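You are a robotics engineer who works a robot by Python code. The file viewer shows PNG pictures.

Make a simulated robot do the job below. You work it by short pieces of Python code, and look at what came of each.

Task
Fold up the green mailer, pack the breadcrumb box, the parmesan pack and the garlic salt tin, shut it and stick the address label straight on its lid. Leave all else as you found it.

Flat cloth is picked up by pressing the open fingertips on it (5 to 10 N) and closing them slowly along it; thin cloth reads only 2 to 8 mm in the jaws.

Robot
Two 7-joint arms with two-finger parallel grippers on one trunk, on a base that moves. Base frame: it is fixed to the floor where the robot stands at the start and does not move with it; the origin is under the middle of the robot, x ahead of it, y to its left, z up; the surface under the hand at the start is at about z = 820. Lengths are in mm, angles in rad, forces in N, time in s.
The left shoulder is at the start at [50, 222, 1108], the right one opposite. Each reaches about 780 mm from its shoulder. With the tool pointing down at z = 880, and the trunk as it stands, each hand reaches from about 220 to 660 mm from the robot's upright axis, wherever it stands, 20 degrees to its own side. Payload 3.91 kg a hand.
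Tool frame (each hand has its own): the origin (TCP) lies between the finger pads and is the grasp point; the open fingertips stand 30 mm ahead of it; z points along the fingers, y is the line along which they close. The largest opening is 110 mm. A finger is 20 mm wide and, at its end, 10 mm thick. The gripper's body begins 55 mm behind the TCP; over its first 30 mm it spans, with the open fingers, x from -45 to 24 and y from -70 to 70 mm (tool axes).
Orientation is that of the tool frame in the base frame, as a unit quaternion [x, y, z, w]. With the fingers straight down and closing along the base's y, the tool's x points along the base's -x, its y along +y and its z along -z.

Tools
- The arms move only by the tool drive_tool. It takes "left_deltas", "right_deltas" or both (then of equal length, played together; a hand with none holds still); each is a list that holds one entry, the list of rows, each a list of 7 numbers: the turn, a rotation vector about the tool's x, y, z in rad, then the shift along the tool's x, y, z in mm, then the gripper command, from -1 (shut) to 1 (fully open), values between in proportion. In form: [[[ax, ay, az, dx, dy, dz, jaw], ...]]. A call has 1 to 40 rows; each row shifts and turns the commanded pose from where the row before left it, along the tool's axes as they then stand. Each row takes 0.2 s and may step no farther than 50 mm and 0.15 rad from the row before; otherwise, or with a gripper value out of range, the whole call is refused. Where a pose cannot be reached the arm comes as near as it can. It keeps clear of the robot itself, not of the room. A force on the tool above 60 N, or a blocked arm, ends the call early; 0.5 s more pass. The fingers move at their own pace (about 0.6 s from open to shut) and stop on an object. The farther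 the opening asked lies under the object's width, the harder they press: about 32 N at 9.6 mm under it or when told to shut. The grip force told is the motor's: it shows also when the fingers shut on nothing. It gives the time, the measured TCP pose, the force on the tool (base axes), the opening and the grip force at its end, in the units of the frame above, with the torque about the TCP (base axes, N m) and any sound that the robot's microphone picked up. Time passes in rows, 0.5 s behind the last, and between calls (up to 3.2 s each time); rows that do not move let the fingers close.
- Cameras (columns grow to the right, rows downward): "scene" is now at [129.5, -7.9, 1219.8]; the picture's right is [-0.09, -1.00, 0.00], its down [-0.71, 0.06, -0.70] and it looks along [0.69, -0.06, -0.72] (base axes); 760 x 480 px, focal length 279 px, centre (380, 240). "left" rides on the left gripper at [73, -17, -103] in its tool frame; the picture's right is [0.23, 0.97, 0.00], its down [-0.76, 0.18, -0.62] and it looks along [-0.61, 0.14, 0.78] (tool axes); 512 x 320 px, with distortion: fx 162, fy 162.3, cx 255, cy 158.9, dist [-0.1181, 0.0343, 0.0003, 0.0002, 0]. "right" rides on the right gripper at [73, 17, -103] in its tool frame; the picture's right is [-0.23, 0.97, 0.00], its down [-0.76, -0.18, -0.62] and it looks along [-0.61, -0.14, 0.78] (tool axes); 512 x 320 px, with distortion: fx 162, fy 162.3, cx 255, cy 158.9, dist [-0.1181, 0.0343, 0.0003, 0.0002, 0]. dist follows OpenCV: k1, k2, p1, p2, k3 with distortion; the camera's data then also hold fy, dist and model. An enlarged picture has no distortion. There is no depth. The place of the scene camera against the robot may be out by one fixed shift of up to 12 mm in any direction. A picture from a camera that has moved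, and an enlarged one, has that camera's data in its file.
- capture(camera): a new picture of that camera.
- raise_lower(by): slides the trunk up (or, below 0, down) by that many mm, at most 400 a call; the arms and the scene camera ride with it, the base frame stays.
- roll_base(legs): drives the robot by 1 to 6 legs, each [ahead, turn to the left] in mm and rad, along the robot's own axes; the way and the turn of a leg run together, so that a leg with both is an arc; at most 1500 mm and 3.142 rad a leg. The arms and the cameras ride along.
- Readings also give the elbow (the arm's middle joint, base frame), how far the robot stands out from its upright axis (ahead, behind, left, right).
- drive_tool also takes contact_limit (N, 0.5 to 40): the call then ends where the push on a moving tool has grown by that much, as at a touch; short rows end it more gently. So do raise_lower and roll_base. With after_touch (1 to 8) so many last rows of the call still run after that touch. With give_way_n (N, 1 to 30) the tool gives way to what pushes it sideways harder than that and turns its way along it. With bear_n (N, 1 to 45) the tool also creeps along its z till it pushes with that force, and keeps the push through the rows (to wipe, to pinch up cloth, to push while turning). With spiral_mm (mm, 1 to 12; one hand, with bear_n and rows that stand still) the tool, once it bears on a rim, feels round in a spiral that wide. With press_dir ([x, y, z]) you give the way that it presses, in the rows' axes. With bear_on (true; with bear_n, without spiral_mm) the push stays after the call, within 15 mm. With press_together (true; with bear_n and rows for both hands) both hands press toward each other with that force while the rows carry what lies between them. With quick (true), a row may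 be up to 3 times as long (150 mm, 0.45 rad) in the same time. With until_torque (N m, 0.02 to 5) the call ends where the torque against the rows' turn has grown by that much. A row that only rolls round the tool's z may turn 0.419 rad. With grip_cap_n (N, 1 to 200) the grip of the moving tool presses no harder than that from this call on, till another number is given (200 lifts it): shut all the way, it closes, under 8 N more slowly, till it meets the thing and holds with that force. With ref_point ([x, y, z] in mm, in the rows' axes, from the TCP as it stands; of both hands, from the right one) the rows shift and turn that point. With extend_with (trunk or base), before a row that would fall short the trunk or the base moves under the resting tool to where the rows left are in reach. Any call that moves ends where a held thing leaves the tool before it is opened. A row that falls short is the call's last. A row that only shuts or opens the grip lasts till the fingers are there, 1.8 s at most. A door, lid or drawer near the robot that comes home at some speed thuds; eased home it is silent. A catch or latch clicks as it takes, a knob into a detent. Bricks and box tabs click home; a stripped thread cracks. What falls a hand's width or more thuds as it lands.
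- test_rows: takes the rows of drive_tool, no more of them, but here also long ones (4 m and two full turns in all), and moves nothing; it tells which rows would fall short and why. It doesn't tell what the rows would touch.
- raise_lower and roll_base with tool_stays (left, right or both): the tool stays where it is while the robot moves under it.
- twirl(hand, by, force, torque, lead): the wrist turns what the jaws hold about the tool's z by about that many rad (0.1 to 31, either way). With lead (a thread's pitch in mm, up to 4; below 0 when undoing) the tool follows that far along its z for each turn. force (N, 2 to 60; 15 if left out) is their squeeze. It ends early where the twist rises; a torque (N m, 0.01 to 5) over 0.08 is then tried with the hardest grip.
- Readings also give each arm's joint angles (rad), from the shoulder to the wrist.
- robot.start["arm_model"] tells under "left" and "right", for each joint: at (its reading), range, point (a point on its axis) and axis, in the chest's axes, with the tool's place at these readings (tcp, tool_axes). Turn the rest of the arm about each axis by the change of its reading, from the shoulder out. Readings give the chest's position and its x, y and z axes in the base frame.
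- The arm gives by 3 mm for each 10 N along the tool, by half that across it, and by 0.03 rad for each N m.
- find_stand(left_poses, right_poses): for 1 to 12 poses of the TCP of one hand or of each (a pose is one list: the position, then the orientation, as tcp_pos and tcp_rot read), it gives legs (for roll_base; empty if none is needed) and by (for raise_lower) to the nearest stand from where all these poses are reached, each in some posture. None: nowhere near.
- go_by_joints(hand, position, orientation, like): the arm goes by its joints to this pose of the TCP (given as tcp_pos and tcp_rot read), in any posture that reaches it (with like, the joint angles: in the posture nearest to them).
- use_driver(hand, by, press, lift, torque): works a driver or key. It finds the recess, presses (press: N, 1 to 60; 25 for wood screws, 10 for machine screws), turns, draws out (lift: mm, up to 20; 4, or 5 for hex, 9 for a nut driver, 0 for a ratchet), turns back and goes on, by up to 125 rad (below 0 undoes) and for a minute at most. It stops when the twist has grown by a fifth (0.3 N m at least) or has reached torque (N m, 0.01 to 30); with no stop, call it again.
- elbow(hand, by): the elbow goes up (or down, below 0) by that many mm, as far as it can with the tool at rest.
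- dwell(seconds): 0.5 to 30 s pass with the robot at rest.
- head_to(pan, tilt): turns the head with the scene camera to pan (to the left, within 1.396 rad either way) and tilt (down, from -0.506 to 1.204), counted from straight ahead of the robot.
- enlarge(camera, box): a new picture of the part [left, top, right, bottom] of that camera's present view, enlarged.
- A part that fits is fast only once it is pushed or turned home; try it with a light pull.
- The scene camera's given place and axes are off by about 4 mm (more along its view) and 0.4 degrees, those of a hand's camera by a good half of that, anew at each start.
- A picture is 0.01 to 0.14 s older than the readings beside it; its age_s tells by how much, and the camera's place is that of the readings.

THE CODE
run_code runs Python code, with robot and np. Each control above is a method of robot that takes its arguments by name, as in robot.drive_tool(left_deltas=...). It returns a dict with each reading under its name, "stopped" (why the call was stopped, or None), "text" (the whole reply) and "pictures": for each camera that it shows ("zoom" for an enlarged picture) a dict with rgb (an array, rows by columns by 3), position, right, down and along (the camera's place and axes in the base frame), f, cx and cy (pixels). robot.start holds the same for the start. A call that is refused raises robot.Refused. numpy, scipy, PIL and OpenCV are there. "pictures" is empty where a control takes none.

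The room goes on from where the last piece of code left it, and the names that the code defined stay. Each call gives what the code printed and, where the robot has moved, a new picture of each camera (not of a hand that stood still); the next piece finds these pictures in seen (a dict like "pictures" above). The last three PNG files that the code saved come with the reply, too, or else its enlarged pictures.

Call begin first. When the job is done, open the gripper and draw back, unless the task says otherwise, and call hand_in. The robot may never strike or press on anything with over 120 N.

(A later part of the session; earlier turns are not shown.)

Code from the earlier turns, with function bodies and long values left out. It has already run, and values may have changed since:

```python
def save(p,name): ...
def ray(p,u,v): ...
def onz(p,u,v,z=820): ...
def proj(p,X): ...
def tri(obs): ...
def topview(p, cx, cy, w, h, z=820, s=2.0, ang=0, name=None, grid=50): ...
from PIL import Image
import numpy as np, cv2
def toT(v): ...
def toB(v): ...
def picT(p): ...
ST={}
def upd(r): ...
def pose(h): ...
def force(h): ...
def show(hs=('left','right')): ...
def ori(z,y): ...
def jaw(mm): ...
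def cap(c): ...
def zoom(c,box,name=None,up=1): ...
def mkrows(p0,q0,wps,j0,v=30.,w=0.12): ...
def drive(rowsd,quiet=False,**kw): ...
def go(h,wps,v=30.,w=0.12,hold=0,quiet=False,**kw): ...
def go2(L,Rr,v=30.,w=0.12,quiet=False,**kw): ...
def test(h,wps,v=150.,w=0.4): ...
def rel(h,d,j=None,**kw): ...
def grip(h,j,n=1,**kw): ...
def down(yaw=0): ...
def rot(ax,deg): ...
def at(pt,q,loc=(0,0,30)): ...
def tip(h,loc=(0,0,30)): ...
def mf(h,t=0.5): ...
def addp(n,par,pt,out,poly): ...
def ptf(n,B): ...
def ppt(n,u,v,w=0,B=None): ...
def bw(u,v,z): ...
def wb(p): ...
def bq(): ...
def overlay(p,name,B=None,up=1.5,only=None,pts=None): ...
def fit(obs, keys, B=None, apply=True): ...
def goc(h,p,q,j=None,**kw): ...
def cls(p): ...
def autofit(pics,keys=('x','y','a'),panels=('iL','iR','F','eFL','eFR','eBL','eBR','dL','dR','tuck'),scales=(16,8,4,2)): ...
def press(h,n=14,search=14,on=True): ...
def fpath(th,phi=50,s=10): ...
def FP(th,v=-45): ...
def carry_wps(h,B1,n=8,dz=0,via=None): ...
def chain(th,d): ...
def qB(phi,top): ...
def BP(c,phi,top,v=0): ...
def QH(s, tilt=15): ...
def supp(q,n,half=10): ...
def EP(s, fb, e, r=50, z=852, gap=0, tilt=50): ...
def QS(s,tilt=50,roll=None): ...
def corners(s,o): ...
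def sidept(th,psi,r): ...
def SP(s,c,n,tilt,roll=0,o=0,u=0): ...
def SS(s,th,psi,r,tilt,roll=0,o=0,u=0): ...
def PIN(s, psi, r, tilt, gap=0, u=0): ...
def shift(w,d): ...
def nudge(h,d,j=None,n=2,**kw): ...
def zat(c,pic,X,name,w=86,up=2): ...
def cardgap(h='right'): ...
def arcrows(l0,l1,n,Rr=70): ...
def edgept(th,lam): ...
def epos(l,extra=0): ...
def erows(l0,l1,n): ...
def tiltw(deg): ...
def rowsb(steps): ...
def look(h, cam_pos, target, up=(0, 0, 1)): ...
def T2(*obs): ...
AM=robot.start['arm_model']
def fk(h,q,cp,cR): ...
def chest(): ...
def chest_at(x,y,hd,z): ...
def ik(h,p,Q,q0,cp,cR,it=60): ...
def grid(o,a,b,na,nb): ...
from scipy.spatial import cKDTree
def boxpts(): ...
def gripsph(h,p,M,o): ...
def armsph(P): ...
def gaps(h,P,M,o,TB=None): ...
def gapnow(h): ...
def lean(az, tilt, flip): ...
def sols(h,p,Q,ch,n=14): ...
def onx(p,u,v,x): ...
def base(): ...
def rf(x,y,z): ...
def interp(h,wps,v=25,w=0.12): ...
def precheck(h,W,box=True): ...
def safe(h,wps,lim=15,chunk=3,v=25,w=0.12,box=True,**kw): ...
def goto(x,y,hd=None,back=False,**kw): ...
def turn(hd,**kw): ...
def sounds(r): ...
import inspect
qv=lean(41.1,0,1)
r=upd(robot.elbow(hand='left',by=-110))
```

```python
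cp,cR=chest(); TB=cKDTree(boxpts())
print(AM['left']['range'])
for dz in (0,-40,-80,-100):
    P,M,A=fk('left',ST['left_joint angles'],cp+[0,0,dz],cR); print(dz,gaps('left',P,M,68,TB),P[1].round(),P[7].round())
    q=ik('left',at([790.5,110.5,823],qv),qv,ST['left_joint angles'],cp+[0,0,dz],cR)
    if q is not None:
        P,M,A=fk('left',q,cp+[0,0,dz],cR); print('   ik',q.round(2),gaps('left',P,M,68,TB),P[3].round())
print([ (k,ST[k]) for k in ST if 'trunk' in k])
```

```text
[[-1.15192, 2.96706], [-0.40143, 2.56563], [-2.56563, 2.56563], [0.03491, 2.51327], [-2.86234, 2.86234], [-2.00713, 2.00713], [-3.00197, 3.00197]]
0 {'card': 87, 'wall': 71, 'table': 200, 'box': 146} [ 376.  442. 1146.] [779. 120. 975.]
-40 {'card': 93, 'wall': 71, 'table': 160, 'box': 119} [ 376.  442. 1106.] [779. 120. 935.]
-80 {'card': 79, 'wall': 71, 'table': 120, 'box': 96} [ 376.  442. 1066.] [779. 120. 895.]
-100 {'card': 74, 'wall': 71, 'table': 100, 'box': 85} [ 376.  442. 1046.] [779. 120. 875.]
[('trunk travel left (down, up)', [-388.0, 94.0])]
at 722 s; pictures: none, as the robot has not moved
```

```python
def swivel(h,p,Q,q0,cp,cR,sgn,n=40,TB=None):
    out=[]; q=ik(h,p,Q,q0,cp,cR)
    if q is None: return out
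    prev=None
    for i in range(n):
        P,M,A=fk(h,q,cp,cR); out.append((q.copy(),P[3].copy(),gaps(h,P,M,68,TB)))
        J=np.vstack([np.cross(A,P[7]-P[:7]).T/300,A.T]); nv=np.linalg.svd(J)[2][-1]
        if prev is None:
            P2,_,_=fk(h,q+nv*0.01,cp,cR)
            if (P2[3][2]-P[3][2])*sgn<0: nv=-nv
        elif nv@prev<0: nv=-nv
        prev=nv; q2=ik(h,p,Q,q+nv*0.2,cp,cR)
        if q2 is None or np.linalg.norm(q2-q)<0.03: break
        q=q2
    return out
for p in ([765,140,1030],[740,175,1130],[700,170,1235],[640,200,1235]):
    S=swivel('left',np.array(p,float),qv,ST['left_joint angles'],cp,cR,-1,n=22,TB=TB)
    print(p)
    for q,e,g in S[::2]: print('   ',q.round(2),e.round(),g)
```

```text
[765, 140, 1030]
    [-1.   2.3  0.8  1.2 -1.1  1.4 -1.2] [ 651.  403. 1255.] {'card': 91, 'wall': 85, 'table': 250, 'box': 145}
    [-1.1  2.3  1.   1.2 -1.2  1.5 -1.2] [ 660.  409. 1230.] {'card': 91, 'wall': 85, 'table': 250, 'box': 140}
[740, 175, 1130]
    [-0.7  2.3  0.8  1.3 -1.1  1.6 -1.2] [ 637.  443. 1291.] {'card': 113, 'wall': 110, 'table': 250, 'box': 142}
    [-0.9  2.2  1.1  1.3 -1.2  1.8 -1.1] [ 651.  443. 1260.] {'card': 113, 'wall': 110, 'table': 250, 'box': 135}
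    [-1.1  2.2  1.4  1.3 -1.4  1.9 -1.1] [ 662.  438. 1231.] {'card': 113, 'wall': 110, 'table': 250, 'box': 130}
[700, 170, 1235]
    [-0.6  2.4  0.9  1.2 -0.9  1.9 -1.1] [ 608.  428. 1332.] {'card': 137, 'wall': 150, 'table': 250, 'box': 149}
    [-0.7  2.4  1.1  1.2 -1.1  2.  -1.1] [ 626.  423. 1308.] {'card': 137, 'wall': 150, 'table': 250, 'box': 148}
[640, 200, 1235]
    [-0.5  2.3  0.9  1.5 -0.9  1.9 -0.9] [ 605.  472. 1334.] {'card': 115, 'wall': 210, 'table': 250, 'box': 146}
    [-0.6  2.3  1.2  1.5 -1.   2.  -0.8] [ 626.  463. 1306.] {'card': 115, 'wall': 210, 'table': 250, 'box': 142}
at 722 s; pictures: none, as the robot has not moved
```

```python
for p in ([740,250,1030],[720,280,1060],[700,300,1050],[720,300,1000],[680,340,1050]):
    S=swivel('left',np.array(p,float),qv,ST['left_joint angles'],cp,cR,-1,n=22,TB=TB)
    print(p)
    for q,e,g in S[::2]: print('   ',q.round(2),e.round(),g)
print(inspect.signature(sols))
```

```text
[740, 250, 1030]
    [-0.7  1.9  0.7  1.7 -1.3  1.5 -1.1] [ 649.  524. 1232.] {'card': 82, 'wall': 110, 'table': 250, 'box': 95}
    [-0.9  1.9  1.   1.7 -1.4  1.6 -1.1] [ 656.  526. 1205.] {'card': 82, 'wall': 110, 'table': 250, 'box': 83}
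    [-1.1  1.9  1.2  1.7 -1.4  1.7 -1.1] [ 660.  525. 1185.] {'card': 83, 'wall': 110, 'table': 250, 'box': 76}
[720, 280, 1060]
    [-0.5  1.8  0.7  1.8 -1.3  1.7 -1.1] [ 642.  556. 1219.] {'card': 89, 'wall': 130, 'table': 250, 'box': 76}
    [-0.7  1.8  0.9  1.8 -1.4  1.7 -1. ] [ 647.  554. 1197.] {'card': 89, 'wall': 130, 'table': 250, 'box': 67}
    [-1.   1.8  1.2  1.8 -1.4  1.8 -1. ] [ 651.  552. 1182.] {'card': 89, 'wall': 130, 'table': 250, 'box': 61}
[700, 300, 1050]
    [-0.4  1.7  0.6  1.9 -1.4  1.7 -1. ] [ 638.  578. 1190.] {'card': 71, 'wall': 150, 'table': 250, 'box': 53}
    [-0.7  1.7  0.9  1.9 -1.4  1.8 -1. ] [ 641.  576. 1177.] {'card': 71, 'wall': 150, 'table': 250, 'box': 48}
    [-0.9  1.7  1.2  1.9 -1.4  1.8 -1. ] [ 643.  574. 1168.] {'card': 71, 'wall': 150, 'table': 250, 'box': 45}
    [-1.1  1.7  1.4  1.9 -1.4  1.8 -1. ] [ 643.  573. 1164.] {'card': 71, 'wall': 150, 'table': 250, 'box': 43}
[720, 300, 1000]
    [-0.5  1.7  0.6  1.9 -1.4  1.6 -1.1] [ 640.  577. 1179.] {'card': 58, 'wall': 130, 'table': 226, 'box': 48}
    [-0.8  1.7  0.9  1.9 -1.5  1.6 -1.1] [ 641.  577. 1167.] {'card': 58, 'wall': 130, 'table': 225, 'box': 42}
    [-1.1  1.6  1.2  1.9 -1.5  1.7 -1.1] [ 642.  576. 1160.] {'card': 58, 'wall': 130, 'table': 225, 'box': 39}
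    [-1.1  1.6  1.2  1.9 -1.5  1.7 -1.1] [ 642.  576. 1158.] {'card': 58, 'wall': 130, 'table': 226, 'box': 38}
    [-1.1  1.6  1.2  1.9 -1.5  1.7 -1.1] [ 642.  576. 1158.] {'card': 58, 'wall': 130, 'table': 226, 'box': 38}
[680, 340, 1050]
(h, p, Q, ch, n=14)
at 722 s; pictures: none, as the robot has not moved
```

```python
S=sols('left',at([790.5,110.5,823],qv),qv,(cp,cR),n=40)
for s in S[:30]: print(s if not isinstance(s,np.ndarray) else s.round(2))
```

```text
9],
       [ 462.5,  421.3, 1142.2],
       [ 660.2,  354.4, 1126.6],
       [ 714.4,  281.1, 1102.2],
       [ 790.3,  110.6, 1043. ],
       [ 790.3,  110.6,  988. ],
       [ 790.4,  110.6,  853. ]]), {'card': 69, 'wall': 59, 'table': 79, 'box': 127})
(array([ 1.5,  0.7, -1.8,  0.9, -1.5,  1.3, -1.3]), array([[ 322.6,  405.8, 1145.9],
       [ 375.7,  442.2, 1145.9],
       [ 462.5,  422.2, 1139.4],
       [ 660.3,  357. , 1118.5],
       [ 714.5,  283.1, 1095.8],
       [ 790.4,  110.6, 1043. ],
       [ 790.4,  110.5,  988. ],
       [ 790.5,  110.5,  853. ]]), {'card': 69, 'wall': 59, 'table': 79, 'box': 123})
(array([ 1.7,  0.6, -2.5,  0.9,  2.3, -1.1,  1.8]), array([[ 322.6,  405.8, 1145.9],
       [ 375.7,  442.2, 1145.9],
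       [ 458.3,  410.9, 1158.9],
       [ 648.3,  324.5, 1174.8],
       [ 705.1,  257.6, 1140. ],
       [ 790.4,  110.5, 1043. ],
       [ 790.4,  110.5,  988. ],
       [ 790.4,  110.5,  853. ]]), {'card': 64, 'wall': 59, 'table': 79, 'box': 144})
(array([ 1. ,  0.6, -0.8,  0.9, -2.2,  1.6, -1.4]), array([[ 322.6,  405.8, 1145.9],
       [ 375.7,  442.2, 1145.9],
       [ 454.6,  421.6, 1109.4],
       [ 637.5,  355.4, 1032.1],
       [ 696.5,  281.9, 1028. ],
       [ 790.3,  110.7, 1043. ],
       [ 790.3,  110.6,  988. ],
       [ 790.3,  110.6,  853. ]]), {'card': 65, 'wall': 59, 'table': 79, 'box': 98})
(array([ 1.5,  0.7, -1.7,  0.9, -1.5,  1.3, -1.3]), array([[ 322.6,  405.8, 1145.9],
       [ 375.7,  442.2, 1145.9],
       [ 462.5,  422.6, 1138. ],
       [ 660.3,  358.3, 1114.7],
       [ 714.5,  284.2, 1092.9],
       [ 790.4,  110.7, 1043.1],
       [ 790.4,  110.7,  988.1],
       [ 790.5,  110.6,  853.1]]), {'card': 69, 'wall': 59, 'table': 79, 'box': 121})
(array([ 1.1,  0.7, -1. ,  0.9, -2. ,  1.6, -1.3]), array([[ 322.6,  405.8, 1145.9],
       [ 375.7,  442.2, 1145.9],
       [ 457.1,  423.2, 1114.4],
       [ 644.7,  359.8, 1046.5],
       [ 702.2,  285.4, 1039.3],
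       [ 790.4,  110.6, 1043. ],
       [ 790.4,  110.5,  988. ],
       [ 790.4,  110.6,  853. ]]), {'card': 67, 'wall': 59, 'table': 79, 'box': 100})
(array([ 1.2,  0.7, -1.1,  0.9, -1.9,  1.5, -1.3]), array([[ 322.6,  405.8, 1145.9],
       [ 375.7,  442.2, 1145.9],
       [ 458.9,  424. , 1118.8],
       [ 649.8,  362.2, 1059.3],
       [ 706.2,  287.2, 1049.4],
       [ 790.4,  110.6, 1043. ],
       [ 790.4,  110.5,  988. ],
       [ 790.5,  110.5,  853. ]]), {'card': 68, 'wall': 59, 'table': 79, 'box': 103})
(array([ 1.4,  0.8, -1.6,  0.9, -1.6,  1.4, -1.3]), array([[ 322.6,  405.8, 1145.9],
       [ 375.7,  442.2, 1145.9],
       [ 462.3,  423.7, 1133.8],
       [ 659.6,  361.5, 1102.4],
       [ 713.8,  286.7, 1083.2],
       [ 790.1,  110.9, 1043. ],
       [ 790.1,  110.8,  988. ],
       [ 790.2,  110.7,  853. ]]), {'card': 69, 'wall': 59, 'table': 79, 'box': 116})
(array([ 1.3,  0.7, -1.5,  0.9, -1.7,  1.4, -1.3]), array([[ 322.6,  405.8, 1145.9],
       [ 375.7,  442.2, 1145.9],
       [ 461.8,  424. , 1130.6],
       [ 658.3,  362.3, 1093.4],
       [ 712.9,  287.3, 1076.1],
       [ 790.4,  110.6, 1043.1],
       [ 790.4,  110.5,  988.1],
       [ 790.5,  110.5,  853.1]]), {'card': 69, 'wall': 59, 'table': 79, 'box': 113})
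(array([ 1.2,  0.7, -1.2,  0.9, -1.8,  1.5, -1.3]), array([[ 322.6,  405.8, 1145.9],
       [ 375.7,  442.2, 1145.9],
       [ 460.2,  424.3, 1123. ],
       [ 653.6,  363.3, 1071.3],
       [ 709.2,  288.1, 1058.8],
       [ 790.4,  110.6, 1043. ],
       [ 790.4,  110.6,  988. ],
       [ 790.4,  110.6,  853. ]]), {'card': 68, 'wall': 59, 'table': 79, 'box': 106})
(array([ 1.5,  0.7, -1.9,  0.9, -1.4,  1.3, -1.3]), array([[ 322.6,  405.8, 1145.9],
       [ 375.7,  442.2, 1145.9],
       [ 462.5,  421.5, 1141.5],
       [ 660.3,  355. , 1124.8],
       [ 714.4,  281.6, 1100.8],
       [ 790.3,  110.6, 1043. ],
       [ 790.3,  110.6,  988. ],
       [ 790.4,  110.5,  853. ]]), {'card': 69, 'wall': 59, 'table': 79, 'box': 126})
(array([ 1.6,  0.7, -2.1,  0.9, -1.2,  1.2, -1.3]), array([[ 322.6,  405.8, 1145.9],
       [ 375.7,  442.2, 1145.9],
       [ 461.5,  417.8, 1149.6],
       [ 657.6,  344.4, 1148.1],
       [ 712.3,  273.2, 1119.1],
       [ 790.4,  110.6, 1043. ],
       [ 790.4,  110.5,  988. ],
       [ 790.4,  110.5,  853. ]]), {'card': 67, 'wall': 59, 'table': 79, 'box': 136})
(array([ 1.4,  0.8, -1.5,  0.9, -1.6,  1.4, -1.3]), array([[ 322.6,  405.8, 1145.9],
       [ 375.7,  442.2, 1145.9],
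       [ 462. ,  424. , 1131.6],
       [ 658.9,  362.3, 1096.3],
       [ 713.3,  287.3, 1078.4],
       [ 790.2,  110.8, 1043.2],
       [ 790.1,  110.7,  988.2],
       [ 790.2,  110.6,  853.2]]), {'card': 69, 'wall': 59, 'table': 79, 'box': 114})
(array([ 1.3,  0.7, -1.4,  0.9, -1.7,  1.4, -1.3]), array([[ 322.6,  405.8, 1145.9],
       [ 375.7,  442.2, 1145.9],
       [ 461.6,  424.2, 1129.1],
       [ 657.6,  362.7, 1088.8],
       [ 712.3,  287.6, 1072.5],
       [ 790.4,  110.6, 1043. ],
       [ 790.4,  110.5,  988. ],
       [ 790.5,  110.5,  853. ]]), {'card': 69, 'wall': 59, 'table': 79, 'box': 111})
(array([ 1.6,  0.7, -2.1,  0.9, -1.2,  1.2, -1.3]), array([[ 322.6,  405.8, 1145.9],
       [ 375.7,  442.2, 1145.9],
       [ 461.7,  418.2, 1148.9],
       [ 658. ,  345.5, 1145.9],
       [ 712.6,  274.1, 1117.4],
       [ 790.4,  110.6, 1043. ],
       [ 790.4,  110.5,  988. ],
       [ 790.5,  110.5,  853. ]]), {'card': 67, 'wall': 59, 'table': 79, 'box': 135})
(array([ 1.5,  0.7, -1.9,  0.9, -1.4,  1.3, -1.3]), array([[ 322.6,  405.8, 1145.9],
       [ 375.7,  442.2, 1145.9],
       [ 462.4,  420.8, 1143.3],
       [ 660. ,  353. , 1129.8],
       [ 714.2,  280. , 1104.7],
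       [ 790.4,  110.6, 1043. ],
       [ 790.4,  110.5,  988. ],
       [ 790.5,  110.5,  853. ]]), {'card': 68, 'wall': 59, 'table': 79, 'box': 129})
(array([ 1.1,  0.7, -0.8,  0.9, -2.1,  1.6, -1.3]), array([[ 322.6,  405.8, 1145.9],
       [ 375.7,  442.2, 1145.9],
       [ 455.5,  422.1, 1111. ],
       [ 640. ,  356.9, 1036.9],
       [ 698.6,  283. , 1031.7],
       [ 790.5,  110.6, 1043. ],
       [ 790.4,  110.5,  988. ],
       [ 790.5,  110.5,  853. ]]), {'card': 65, 'wall': 59, 'table': 79, 'box': 99})
(array([ 1.2,  0.7, -1.2,  0.9, -1.8,  1.5, -1.3]), array([[ 322.6,  405.8, 1145.9],
       [ 375.7,  442.2, 1145.9],
       [ 460.1,  424.4, 1122.8],
       [ 653.5,  363.4, 1070.7],
       [ 709.1,  288.1, 1058.3],
       [ 790.3,  110.7, 1043. ],
       [ 790.3,  110.6,  988. ],
       [ 790.4,  110.6,  853. ]]), {'card': 68, 'wall': 59, 'table': 79, 'box': 105})
(array([ 1.1,  0.7, -0.8,  0.9, -2.1,  1.6, -1.3]), array([[ 322.6,  405.8, 1145.9],
       [ 375.7,  442.2, 1145.9],
       [ 455.3,  422.1, 1110.7],
       [ 639.6,  356.7, 1036. ],
       [ 698.2,  282.9, 1031.1],
       [ 790.4,  110.6, 1043. ],
       [ 790.4,  110.6,  988. ],
       [ 790.4,  110.6,  853. ]]), {'card': 66, 'wall': 59, 'table': 79, 'box': 99})
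(array([ 1.1,  0.7, -1. ,  0.9, -2. ,  1.6, -1.3]), array([[ 322.6,  405.8, 1145.9],
       [ 375.7,  442.2, 1145.9],
       [ 457.5,  423.4, 1115.4],
       [ 646. ,  360.5, 1049.4],
       [ 703.2,  285.9, 1041.6],
       [ 790.4,  110.6, 1043. ],
       [ 790.4,  110.6,  988. ],
       [ 790.5,  110.6,  853. ]]), {'card': 67, 'wall': 59, 'table': 79, 'box': 101})
(array([ 1. ,  0.6, -0.8,  0.9, -2.2,  1.7, -1.4]), array([[ 322.6,  405.8, 1145.9],
       [ 375.7,  442.2, 1145.9],
       [ 454.4,  421.4, 1109.1],
       [ 637. ,  354.8, 1031.3],
       [ 696.2,  281.4, 1027.3],
       [ 790.4,  110.6, 1043. ],
       [ 790.4,  110.5,  988. ],
       [ 790.5,  110.5,  853. ]]), {'card': 65, 'wall': 59, 'table': 79, 'box': 99})
(array([ 1.6,  0.7, -2. ,  0.9, -1.3,  1.2, -1.3]), array([[ 322.6,  405.8, 1145.9],
       [ 375.7,  442.2, 1145.9],
       [ 462.2,  419.8, 1145.9],
       [ 659.4,  350.3, 1137.4],
       [ 713.7,  277.9, 1110.6],
       [ 790.3,  110.9, 1043. ],
       [ 790.4,  110.8,  988. ],
       [ 790.5,  110.8,  853. ]]), {'card': 68, 'wall': 59, 'table': 79, 'box': 131})
at 722 s; pictures: none, as the robot has not moved
```

```python
ok=safe('right',[(np.array([220,-55,1170.]),down(-160)),(np.array([320,-40,1130.]),down(-258))],lim=25,chunk=6)
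print(ST['right_joint angles'])
pr=cap('right')
im=cv2.resize(pr['rgb'],None,fx=2,fy=2,interpolation=cv2.INTER_CUBIC)
def line(im,p,A,B,up=2,col=(255,0,255)):
    X=np.linspace(A,B,20); uv=(proj(p,X)+0.5)*up-0.5
    d=(X-p['position'])@p['along']/np.linalg.norm(X-p['position'],axis=1)
    for i in range(19):
        if d[i]>0.35 and d[i+1]>0.35: cv2.line(im,tuple(uv[i].astype(int).tolist()),tuple(uv[i+1].astype(int).tolist()),col,1,cv2.LINE_AA)
for z in(820,930): line(im,pr,[351,100,z],[351,700,z])
line(im,pr,[351,380,700],[351,380,1100],col=(0,255,255)); line(im,pr,[165,361,500],[165,361,1150],col=(255,255,0))
Image.fromarray(im).save('r.png')
```

```text
right ok; least gap 223 now {'card': 223, 'wall': 514, 'table': 356, 'box': 516} tip [ 320.7  -39.3 1100.2] elb [  38.3  -13.4 1362.9]
[2.475, 0.372, -2.199, 1.656, -0.744, 1.377, 1.309]
at 730 s; pictures: scene, right, r.png
```

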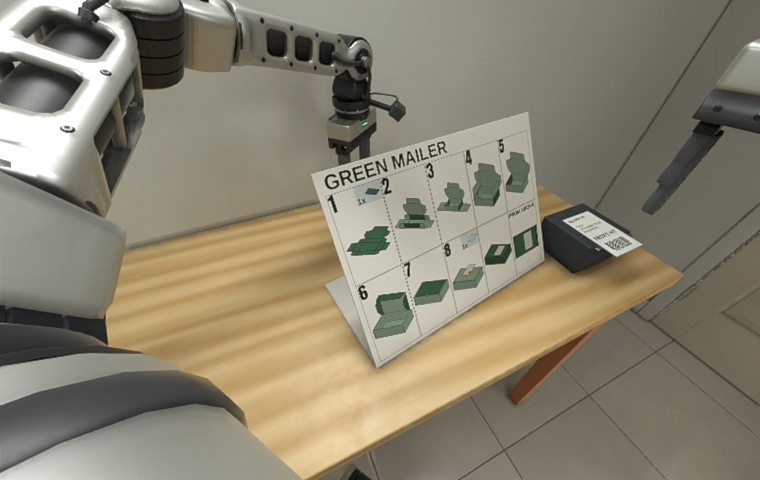

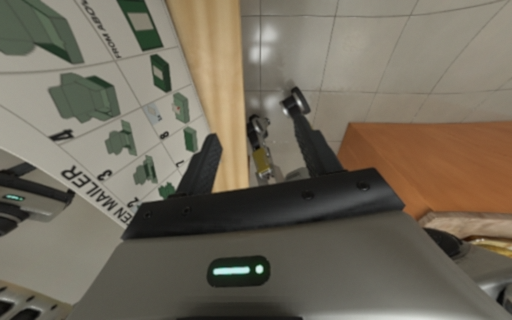

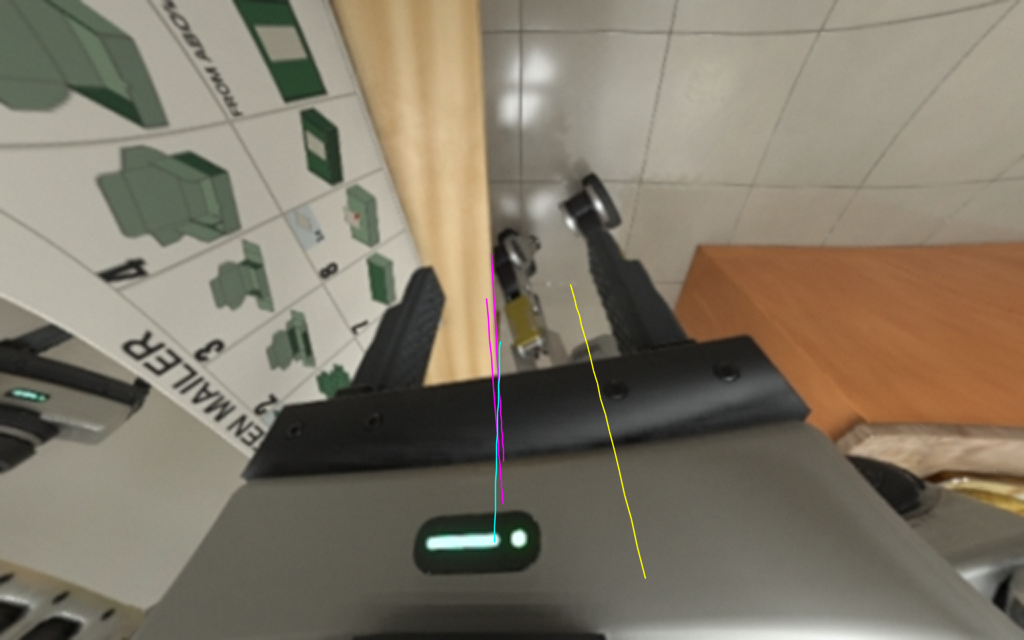

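```python
qr=rot('x',42)*down(-258)
ok=safe('right',[(np.array([320,0,1130.]),qr)],lim=25,chunk=6)
print(ST['right_joint angles'])
pr=cap('right')
im=cv2.resize(pr['rgb'],None,fx=2,fy=2,interpolation=cv2.INTER_CUBIC)
for z in(820,930): line(im,pr,[351,100,z],[351,700,z])
line(im,pr,[351,380,700],[351,380,1100],col=(0,255,255)); line(im,pr,[165,361,500],[165,361,1150],col=(255,255,0))
for z in(820,930): line(im,pr,[165,361,z],[351,361,z],col=(255,0,0))
Image.fromarray(im).save('r.png')
```

```text
right ok; least gap 224 now {'card': 224, 'wall': 517, 'table': 340, 'box': 516} tip [ 318.9   19.2 1106.5] elb [  35.9  -66.5 1292.1]
[2.175, 0.489, -2.065, 1.475, -0.312, 1.585, 1.175]
at 732 s; pictures: scene, right, r.png
```

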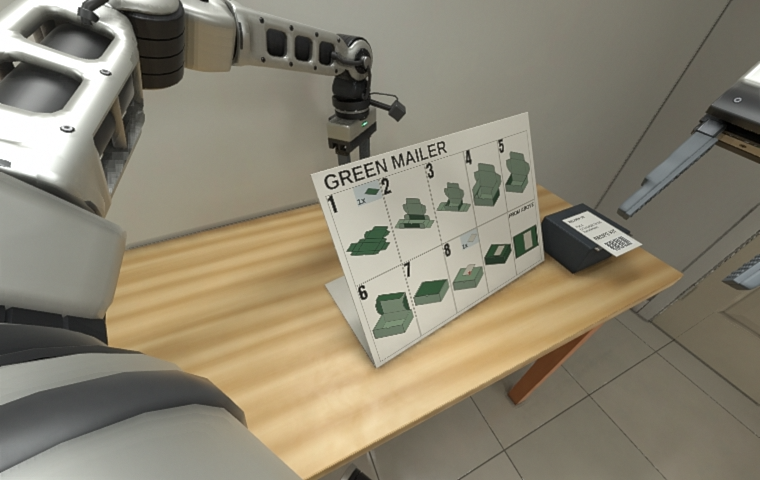

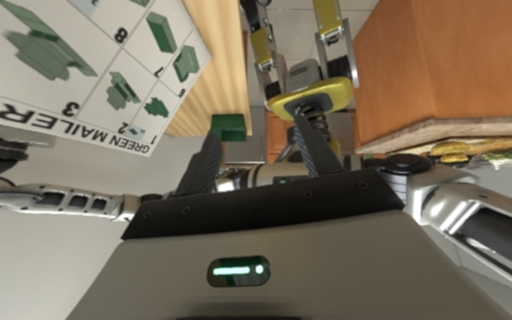

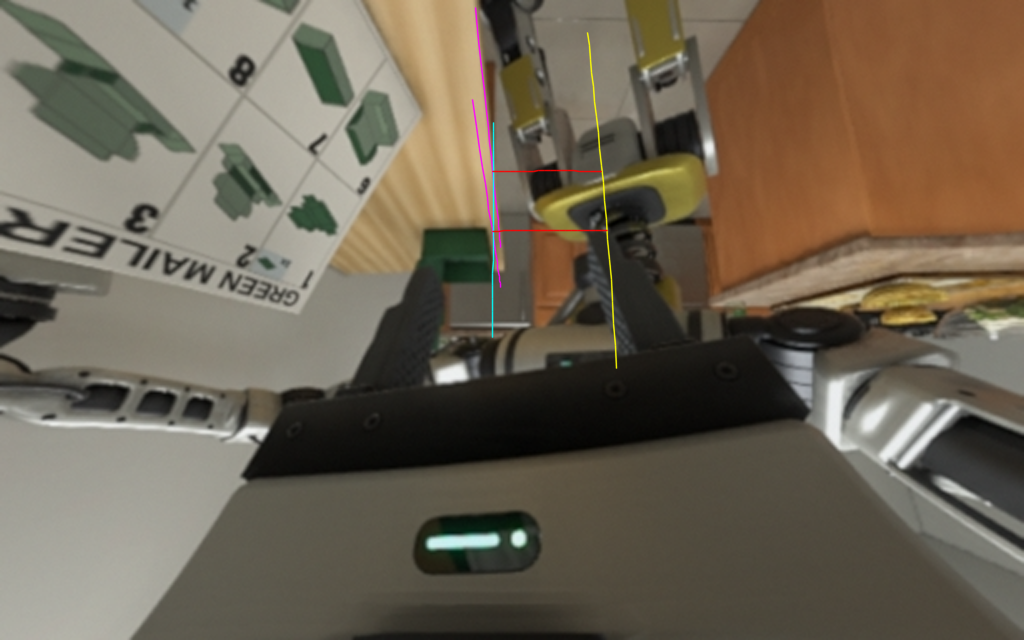

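```python
goc('left',at([790.5,110.5,950],qv),qv)
r=upd(robot.raise_lower(by=-55,contact_limit=6)); sounds(r); show(); print(gapnow('left'),ST['chest position'],base())
pr=cap('right')
im=cv2.resize(pr['rgb'],None,fx=2,fy=2,interpolation=cv2.INTER_CUBIC)
for z in(820,): line(im,pr,[351,100,z],[351,700,z])
line(im,pr,[351,380,700],[351,380,1100],col=(0,255,255))
Image.fromarray(im).save('r.png')
```

```text
left pos [790.3 109.8 980.1] z [ 0. -0. -1.] y [-0.7  0.8 -0. ] F [ 0.  -0.5  0.1] Tq [-0. -0.  0.] open 68.1 gf 0.0 elb [ 649.  356. 1231.]
left pos [790.9 110.8 924.8] z [ 0. -0. -1.] y [-0.7  0.8 -0. ] F [ 0.1 -0.2 -0.6] Tq [-0.   0.   0.1] open 68.1 gf 0.1 elb [ 650.  357. 1181.]
right pos [ 318.1   -0.5 1075.2] z [ 0.   0.7 -0.8] y [-1.  -0.2 -0.1] F [0.1 0.  0.8] Tq [-0. -0.  0.] open 70.0 gf 0.2 elb [  37.  -65. 1242.]
{'card': 85, 'wall': 59, 'table': 151, 'box': 114} [250.8, 305.1, 1093.2] (np.float64(165.25250197676286), np.float64(361.0623361559885), np.float64(-55.806089245742186))
at 737 s; pictures: scene, right, left, r.png
```

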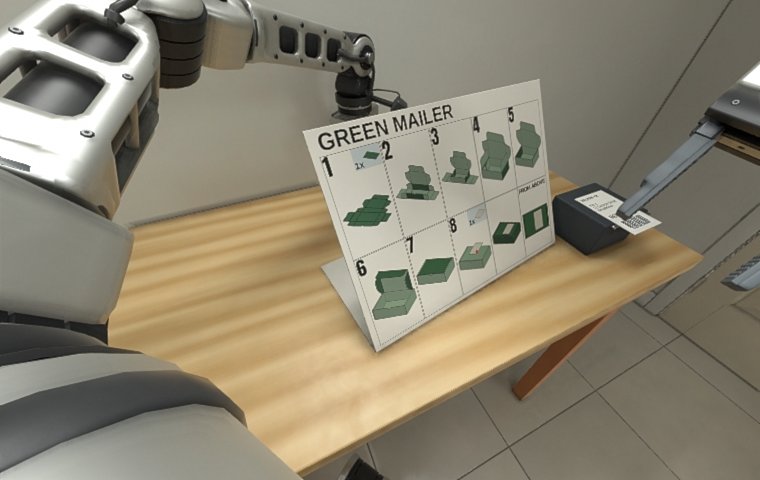

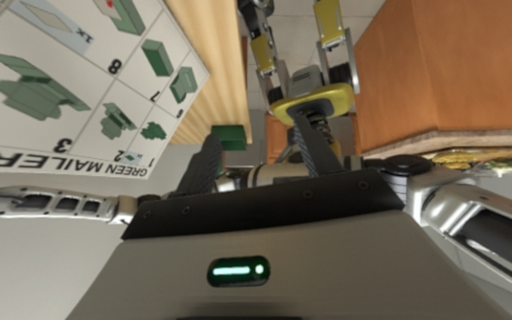

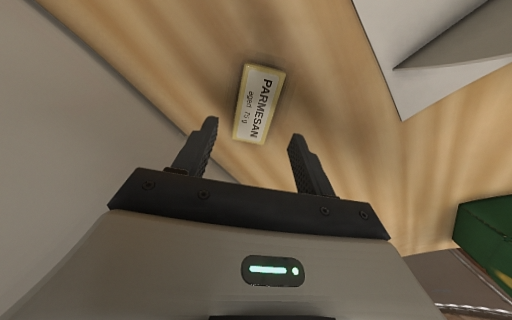

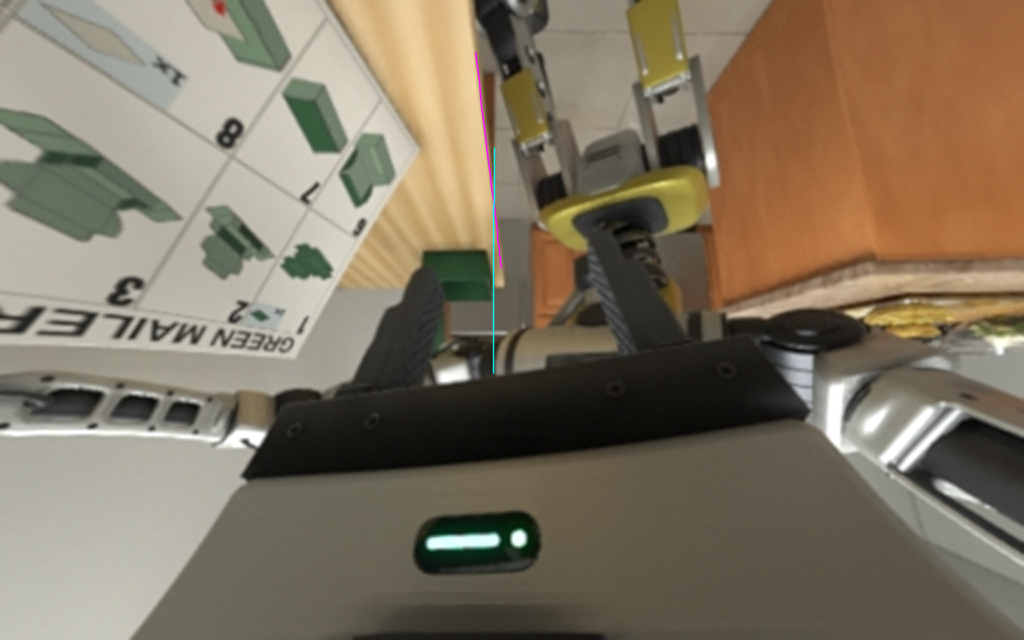

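```python
r=upd(robot.raise_lower(by=-50,contact_limit=6)); sounds(r); show('left'); print(gapnow('left'),ST['chest position'])
t=test('left',[(at([790.5,110.5,823.5],qv),qv)],v=8)
if 'every row' in t['text']:
    go('left',(at([790.5,110.5,823.5],qv),qv),v=4,contact_limit=4)
print(tip('left').round(1))
```

```text
left pos [790.7 110.3 876.5] z [ 0. -0. -1.] y [-0.7  0.8 -0. ] F [-0.3 -0.3 -1.1] Tq [-0. -0.  0.] open 68.1 gf 0.0 elb [ 648.  353. 1125.]
{'card': 63, 'wall': 59, 'table': 101, 'box': 89} [250.3, 305.0, 1041.8]
left 3 rows: every row is in reach
left pos [789.4 110.8 852.2] z [ 0. -0. -1.] y [-0.7  0.8 -0. ] F [ 0.2 -0.4 -0.8] Tq [ 0.  0. -0.] open 68.1 gf 0.0 elb [ 648.  351. 1120.]
[789.4 110.7 822.2]
at 742 s; pictures: scene, right, left
```

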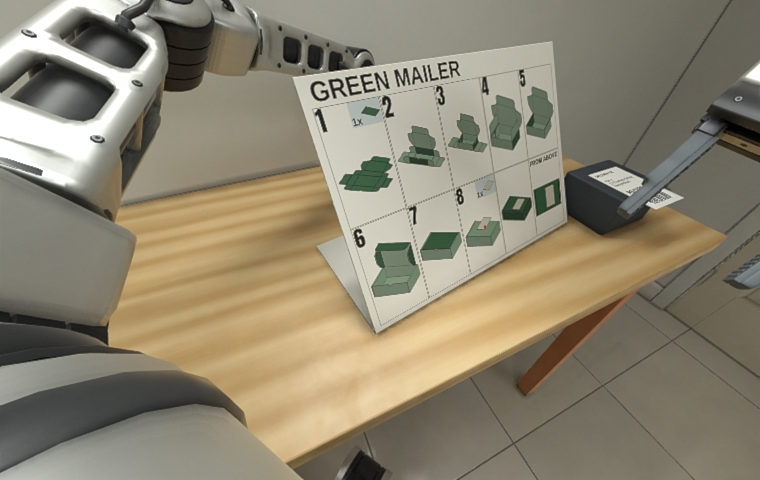

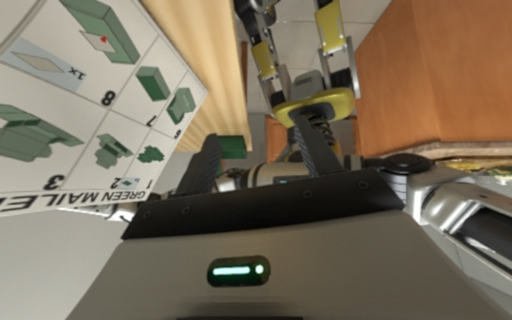

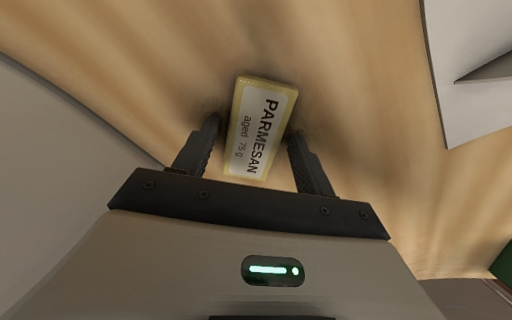

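```python
grip('left',-1,n=1,grip_cap_n=12); grip('left',-1,n=3)
rel('left',[0,0,35],v=10)
r=upd(robot.raise_lower(by=105)); sounds(r); show('left'); print(mf('left'),gapnow('left'))
```

```text
left pos [789.4 110.7 852.2] z [ 0. -0. -1.] y [-0.7  0.8 -0. ] F [ 0.1 -0.3  0. ] Tq [-0.  0.  0.] open 47.6 gf 9.3 elb [ 648.  351. 1120.]
left pos [789.4 110.7 852.2] z [ 0. -0. -1.] y [-0.7  0.8 -0. ] F [ 0.3  0.6 -0.1] Tq [-0.  0. -0.] open 47.6 gf 9.4 elb [ 648.  351. 1120.]
left pos [790.2 111.4 889.2] z [ 0. -0. -1.] y [-0.7  0.8 -0. ] F [ 1.  -0.3 -0.9] Tq [ 0. -0.  0.] open 47.6 gf 10.0 elb [ 643.  352. 1137.]
left pos [789.6 109.9 993.7] z [ 0. -0. -1.] y [-0.7  0.8 -0. ] F [ 0.   0.3 -0.4] Tq [-0. -0.  0.] open 47.6 gf 9.6 elb [ 642.  355. 1244.]
[-0.2  0.5 -2.2] {'card': 98, 'wall': 61, 'table': 219, 'box': 149}
at 749 s; pictures: scene, right, left
```

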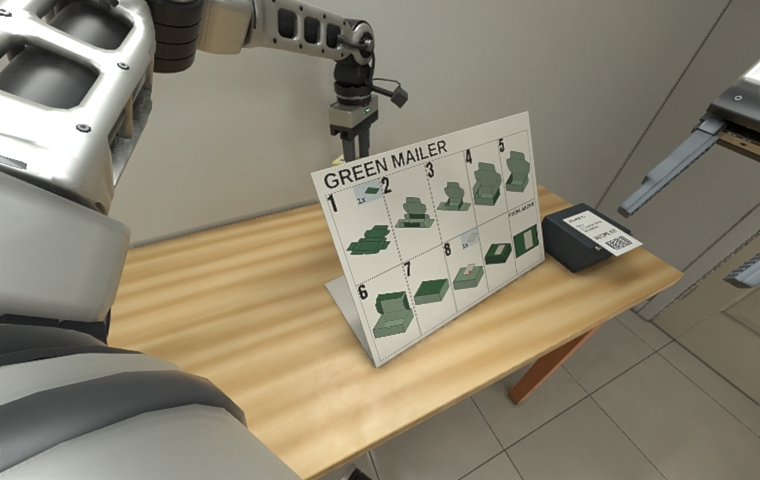

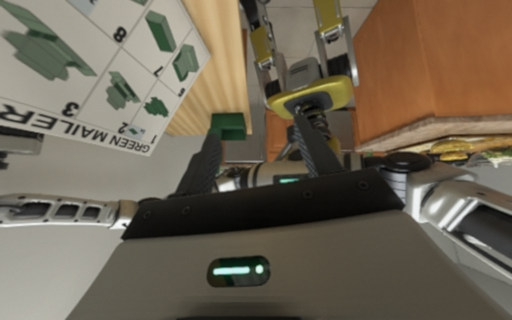

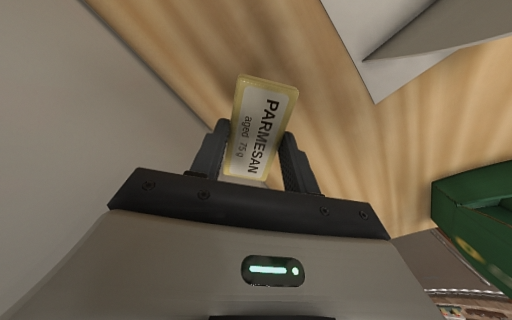

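```python
ok=safe('left',[(np.array([765,140,1040.]),qv),(np.array([740,175,1130.]),qv),(np.array([700,170,1235.]),qv),(rf(440,240,1235),qv)],lim=25,chunk=4)
ok2=safe('right',[(np.array([320,-40,1150.]),down(-258)),(np.array([220,-55,1190.]),down(-160)),(np.array([163,-47,1200.]),down(-78))],lim=25,chunk=8)
if ok and ok2:
    turn(4); upd(robot.head_to(pan=0.6,tilt=0.95)); show(); print(ST['left_joint angles'],ST['right_joint angles'])
```

```text
left ok; least gap 92 now {'card': 113, 'wall': 239, 'table': 251, 'box': 152} tip [ 610.5  134.4 1207. ] elb [ 577.   410.1 1362.7]
right ok; least gap 241 now {'card': 394, 'wall': 673, 'table': 999, 'box': 515} tip [ 163.   -47.  1170.3] elb [-101.4  -53.  1276.4]
-> [167.5 358.3   4.1] None
left pos [ 584.2  630.5 1237.3] z [-0.  0. -1.] y [-1.  -0.2  0. ] F [-0.5 -0.  -1.9] Tq [ 0. -0.  0.] open 47.6 gf 9.9 elb [ 326.  744. 1361.]
right pos [ 512.4  153.8 1201.7] z [ 0.  0. -1.] y [0.3 0.9 0. ] F [-0.1 -0.   0.1] Tq [ 0.  0. -0.] open 70.0 gf 0.1 elb [ 384.  -79. 1278.]
[-0.518, 2.567, 0.841, 1.363, -0.768, 1.749, -0.923] [2.346, 0.949, -1.644, 1.899, -0.941, 1.93, -1.688]
at 768 s; pictures: scene, right, left
```

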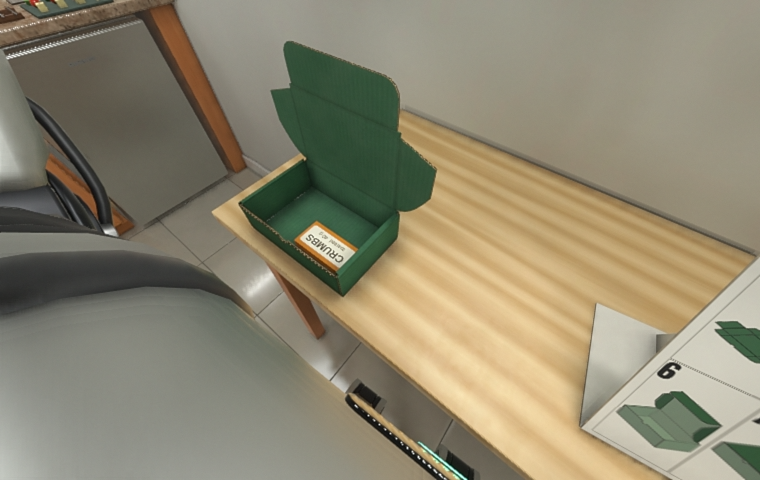

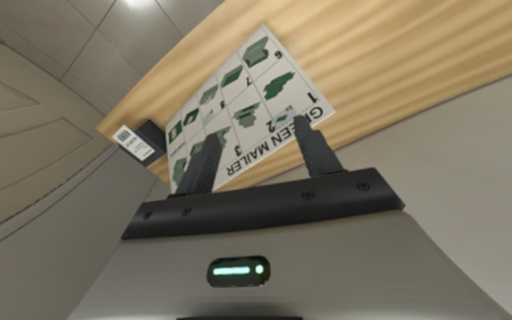

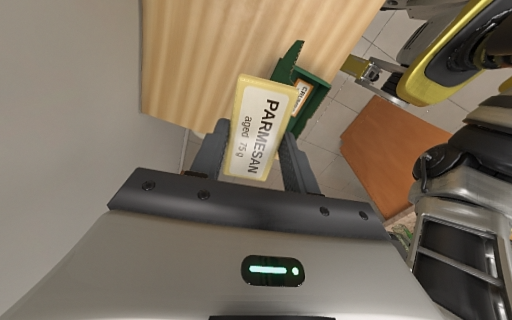

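```python
q0=down(0.3)
wps=[(np.array([420,650,1215.]),down(100)),(np.array([410,720,1100.]),down(80)),(np.array([425,750,1020.]),down(30)),(at(bw(-8,60,930),q0),q0),(at(bw(-3,60,826),q0),q0)]
test('left',wps,v=40,w=0.15)
cp,cR=chest()
S=sols('left',at(bw(-3,60,826),q0),q0,(cp,cR),n=14)
for s in S: print(s[0].round(2),s[1][3].round(),s[2])
```

```text
left 22 rows: every row is in reach
[ 0.3  1.5 -0.6  2.1 -1.8  1.3 -2.6] [ 202.  880. 1121.] {'card': 427, 'wall': 405, 'table': 82, 'box': -8}
[-0.1  1.   0.1  2.1 -2.1  1.8 -2.8] [180. 831. 981.] {'card': 427, 'wall': 405, 'table': 81, 'box': -8}
[ 1.3  1.5 -1.6  2.1 -1.8  1.3 -2.6] [ 207.  881. 1135.] {'card': 427, 'wall': 405, 'table': 82, 'box': -8}
[-0.1  1.   0.1  2.1 -2.1  1.8 -2.8] [179. 840. 995.] {'card': 427, 'wall': 405, 'table': 81, 'box': -7}
[ 0.7  1.5 -1.1  2.1 -1.8  1.3 -2.6] [ 204.  881. 1129.] {'card': 427, 'wall': 405, 'table': 82, 'box': -7}
[-0.1  0.9  0.1  2.1 -2.1  1.9 -2.8] [181. 818. 962.] {'card': 427, 'wall': 405, 'table': 82, 'box': -8}
[ 1.7  1.5 -2.1  2.1 -1.8  1.2 -2.6] [ 208.  881. 1139.] {'card': 427, 'wall': 405, 'table': 82, 'box': -8}
[ 1.3  1.5 -1.6  2.1 -1.8  1.3 -2.6] [ 206.  881. 1135.] {'card': 427, 'wall': 405, 'table': 82, 'box': -7}
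[ 1.4  1.5 -1.8  2.1 -1.8  1.3 -2.6] [ 207.  881. 1136.] {'card': 427, 'wall': 405, 'table': 82, 'box': -8}
[ 1.   1.5 -1.3  2.1 -1.8  1.3 -2.6] [ 205.  881. 1132.] {'card': 427, 'wall': 405, 'table': 82, 'box': -8}
at 768 s; pictures: scene
```

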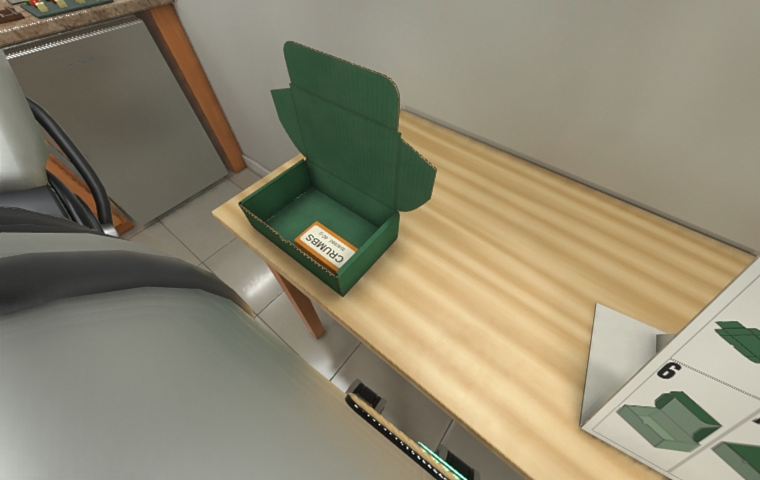

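```python
ok=safe('left',wps[:4],lim=10,chunk=4)
goc('left',at(bw(-5,60,905),q0),q0)
print(ST['left_joint angles'])
pl=cap('left'); overlay(pl,'l.png',up=2,pts=np.array([bw(-5+a,60+b,826) for a in(-49,49) for b in(-23.5,23.5)]))
```

```text
left ok; least gap 35 now {'card': 430, 'wall': 411, 'table': 185, 'box': 35} tip [443.4 754.3 929.3] elb [ 188.3  878.1 1110.6]
left pos [448.4 753.1 934.7] z [-0.  0. -1.] y [-0.  1.  0.] F [ 0.4  0.7 -1.3] Tq [ 0. -0.  0.] open 47.6 gf 9.9 elb [ 191.  878. 1119.]
[-0.278, 1.475, 0.239, 2.196, -1.672, 1.593, -2.609]
at 778 s; pictures: scene, left, l.png
```

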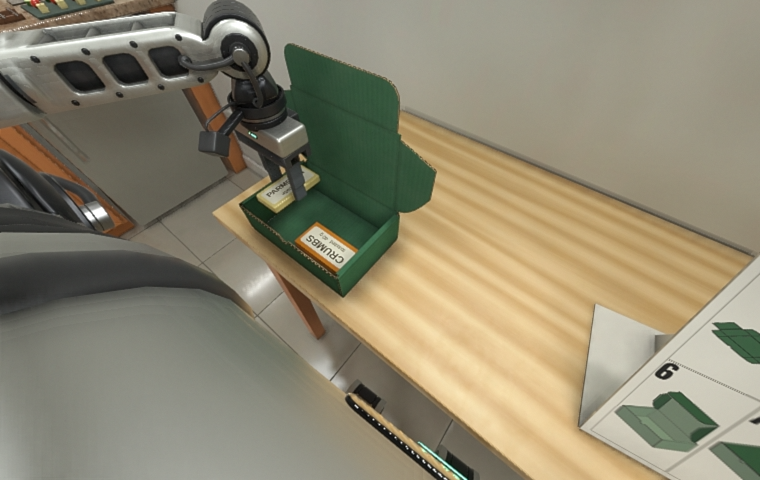

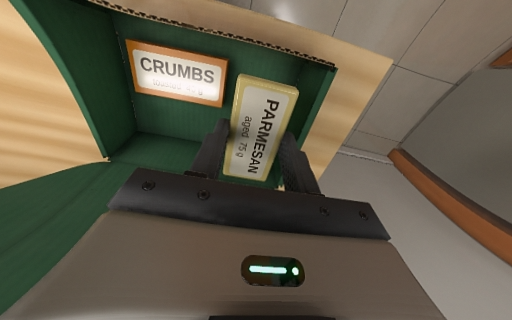

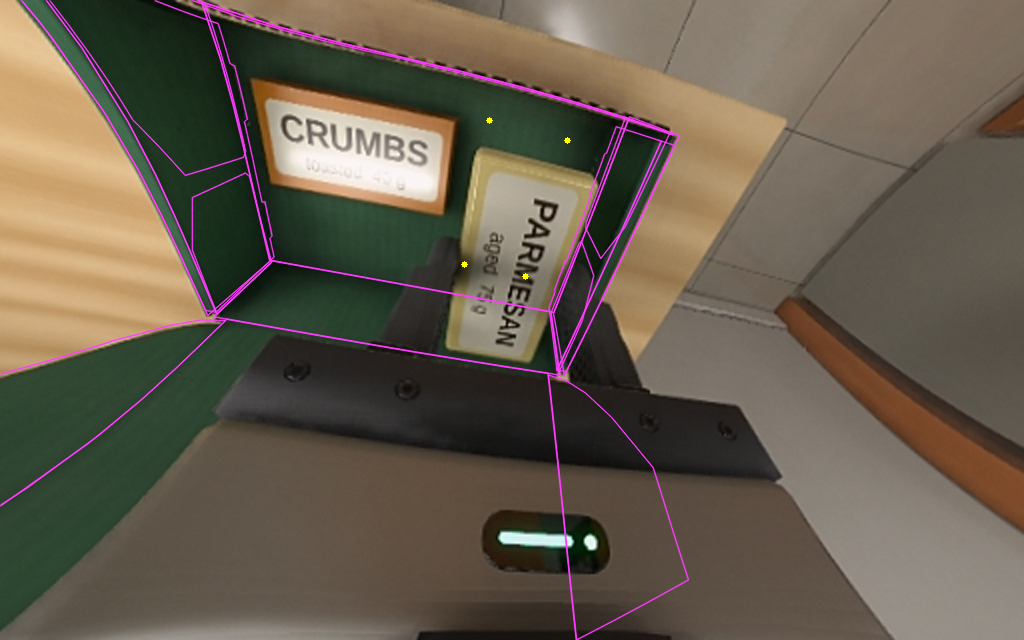

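```python
r=go('left',[(at(bw(-2,59,890),q0),q0),(at(bw(-2,59,824.5),q0),q0)],v=4,contact_limit=3.5)
print(wb(tip('left')).round(1))
```

```text
left pos [453.  750.3 856.7] z [ 0. -0. -1.] y [-0.  1. -0.] F [0.1 0.  0.6] Tq [ 0. -0. -0.] open 47.6 gf 9.9 elb [ 231.  876. 1185.]
STOPPED: stopped in row 21 (left hand): the force on the tool changed by as much as was asked; the commanded pose now lies on the row's line, as far along as the tool got
[  0.5  57.1 826.7]
at 783 s; pictures: scene, left
```

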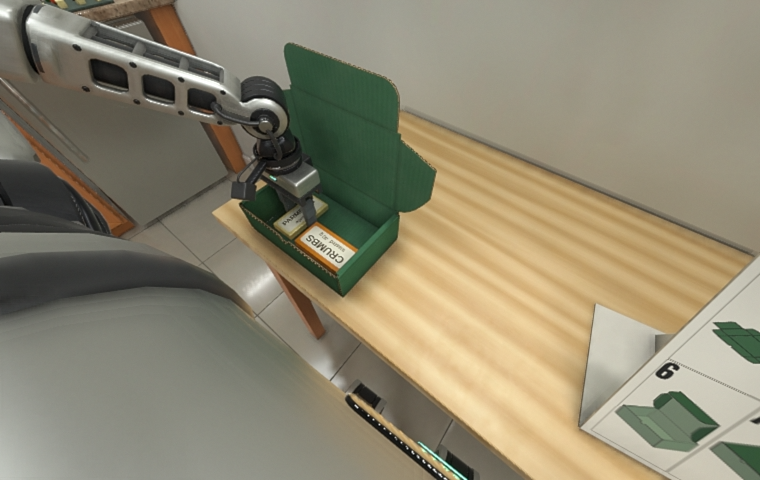

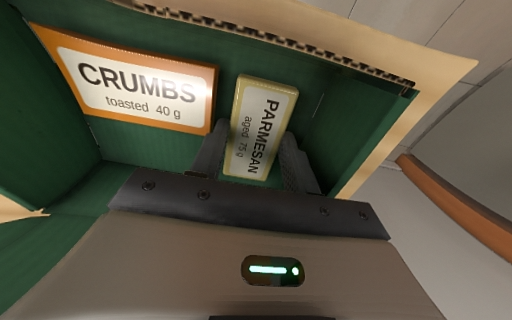

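```python
grip('left',jaw(54),n=2)
p,q=pose('left')
go('left',[(p+[0,0,30],q),(p+np.array([-8,0,120]),q)],v=15)
pl=cap('left'); overlay(pl,'l.png',up=2); print(ST['left_joint angles'])
```

```text
left pos [451.1 751.1 856.3] z [-0. -0. -1.] y [-0.  1. -0.] F [0.4 1.7 0.1] Tq [ 0. -0.  0.] open 53.3 gf 0.0 elb [ 229.  879. 1184.]
left pos [444.4 751.2 977.2] z [-0. -0. -1.] y [-0.  1. -0.] F [ 0.3 -0.5  0.3] Tq [-0.  0. -0.] open 53.3 gf 0.2 elb [ 188.  882. 1120.]
[-0.239, 1.468, 0.354, 2.208, -1.576, 1.719, -2.601]
at 786 s; pictures: scene, left, l.png
```

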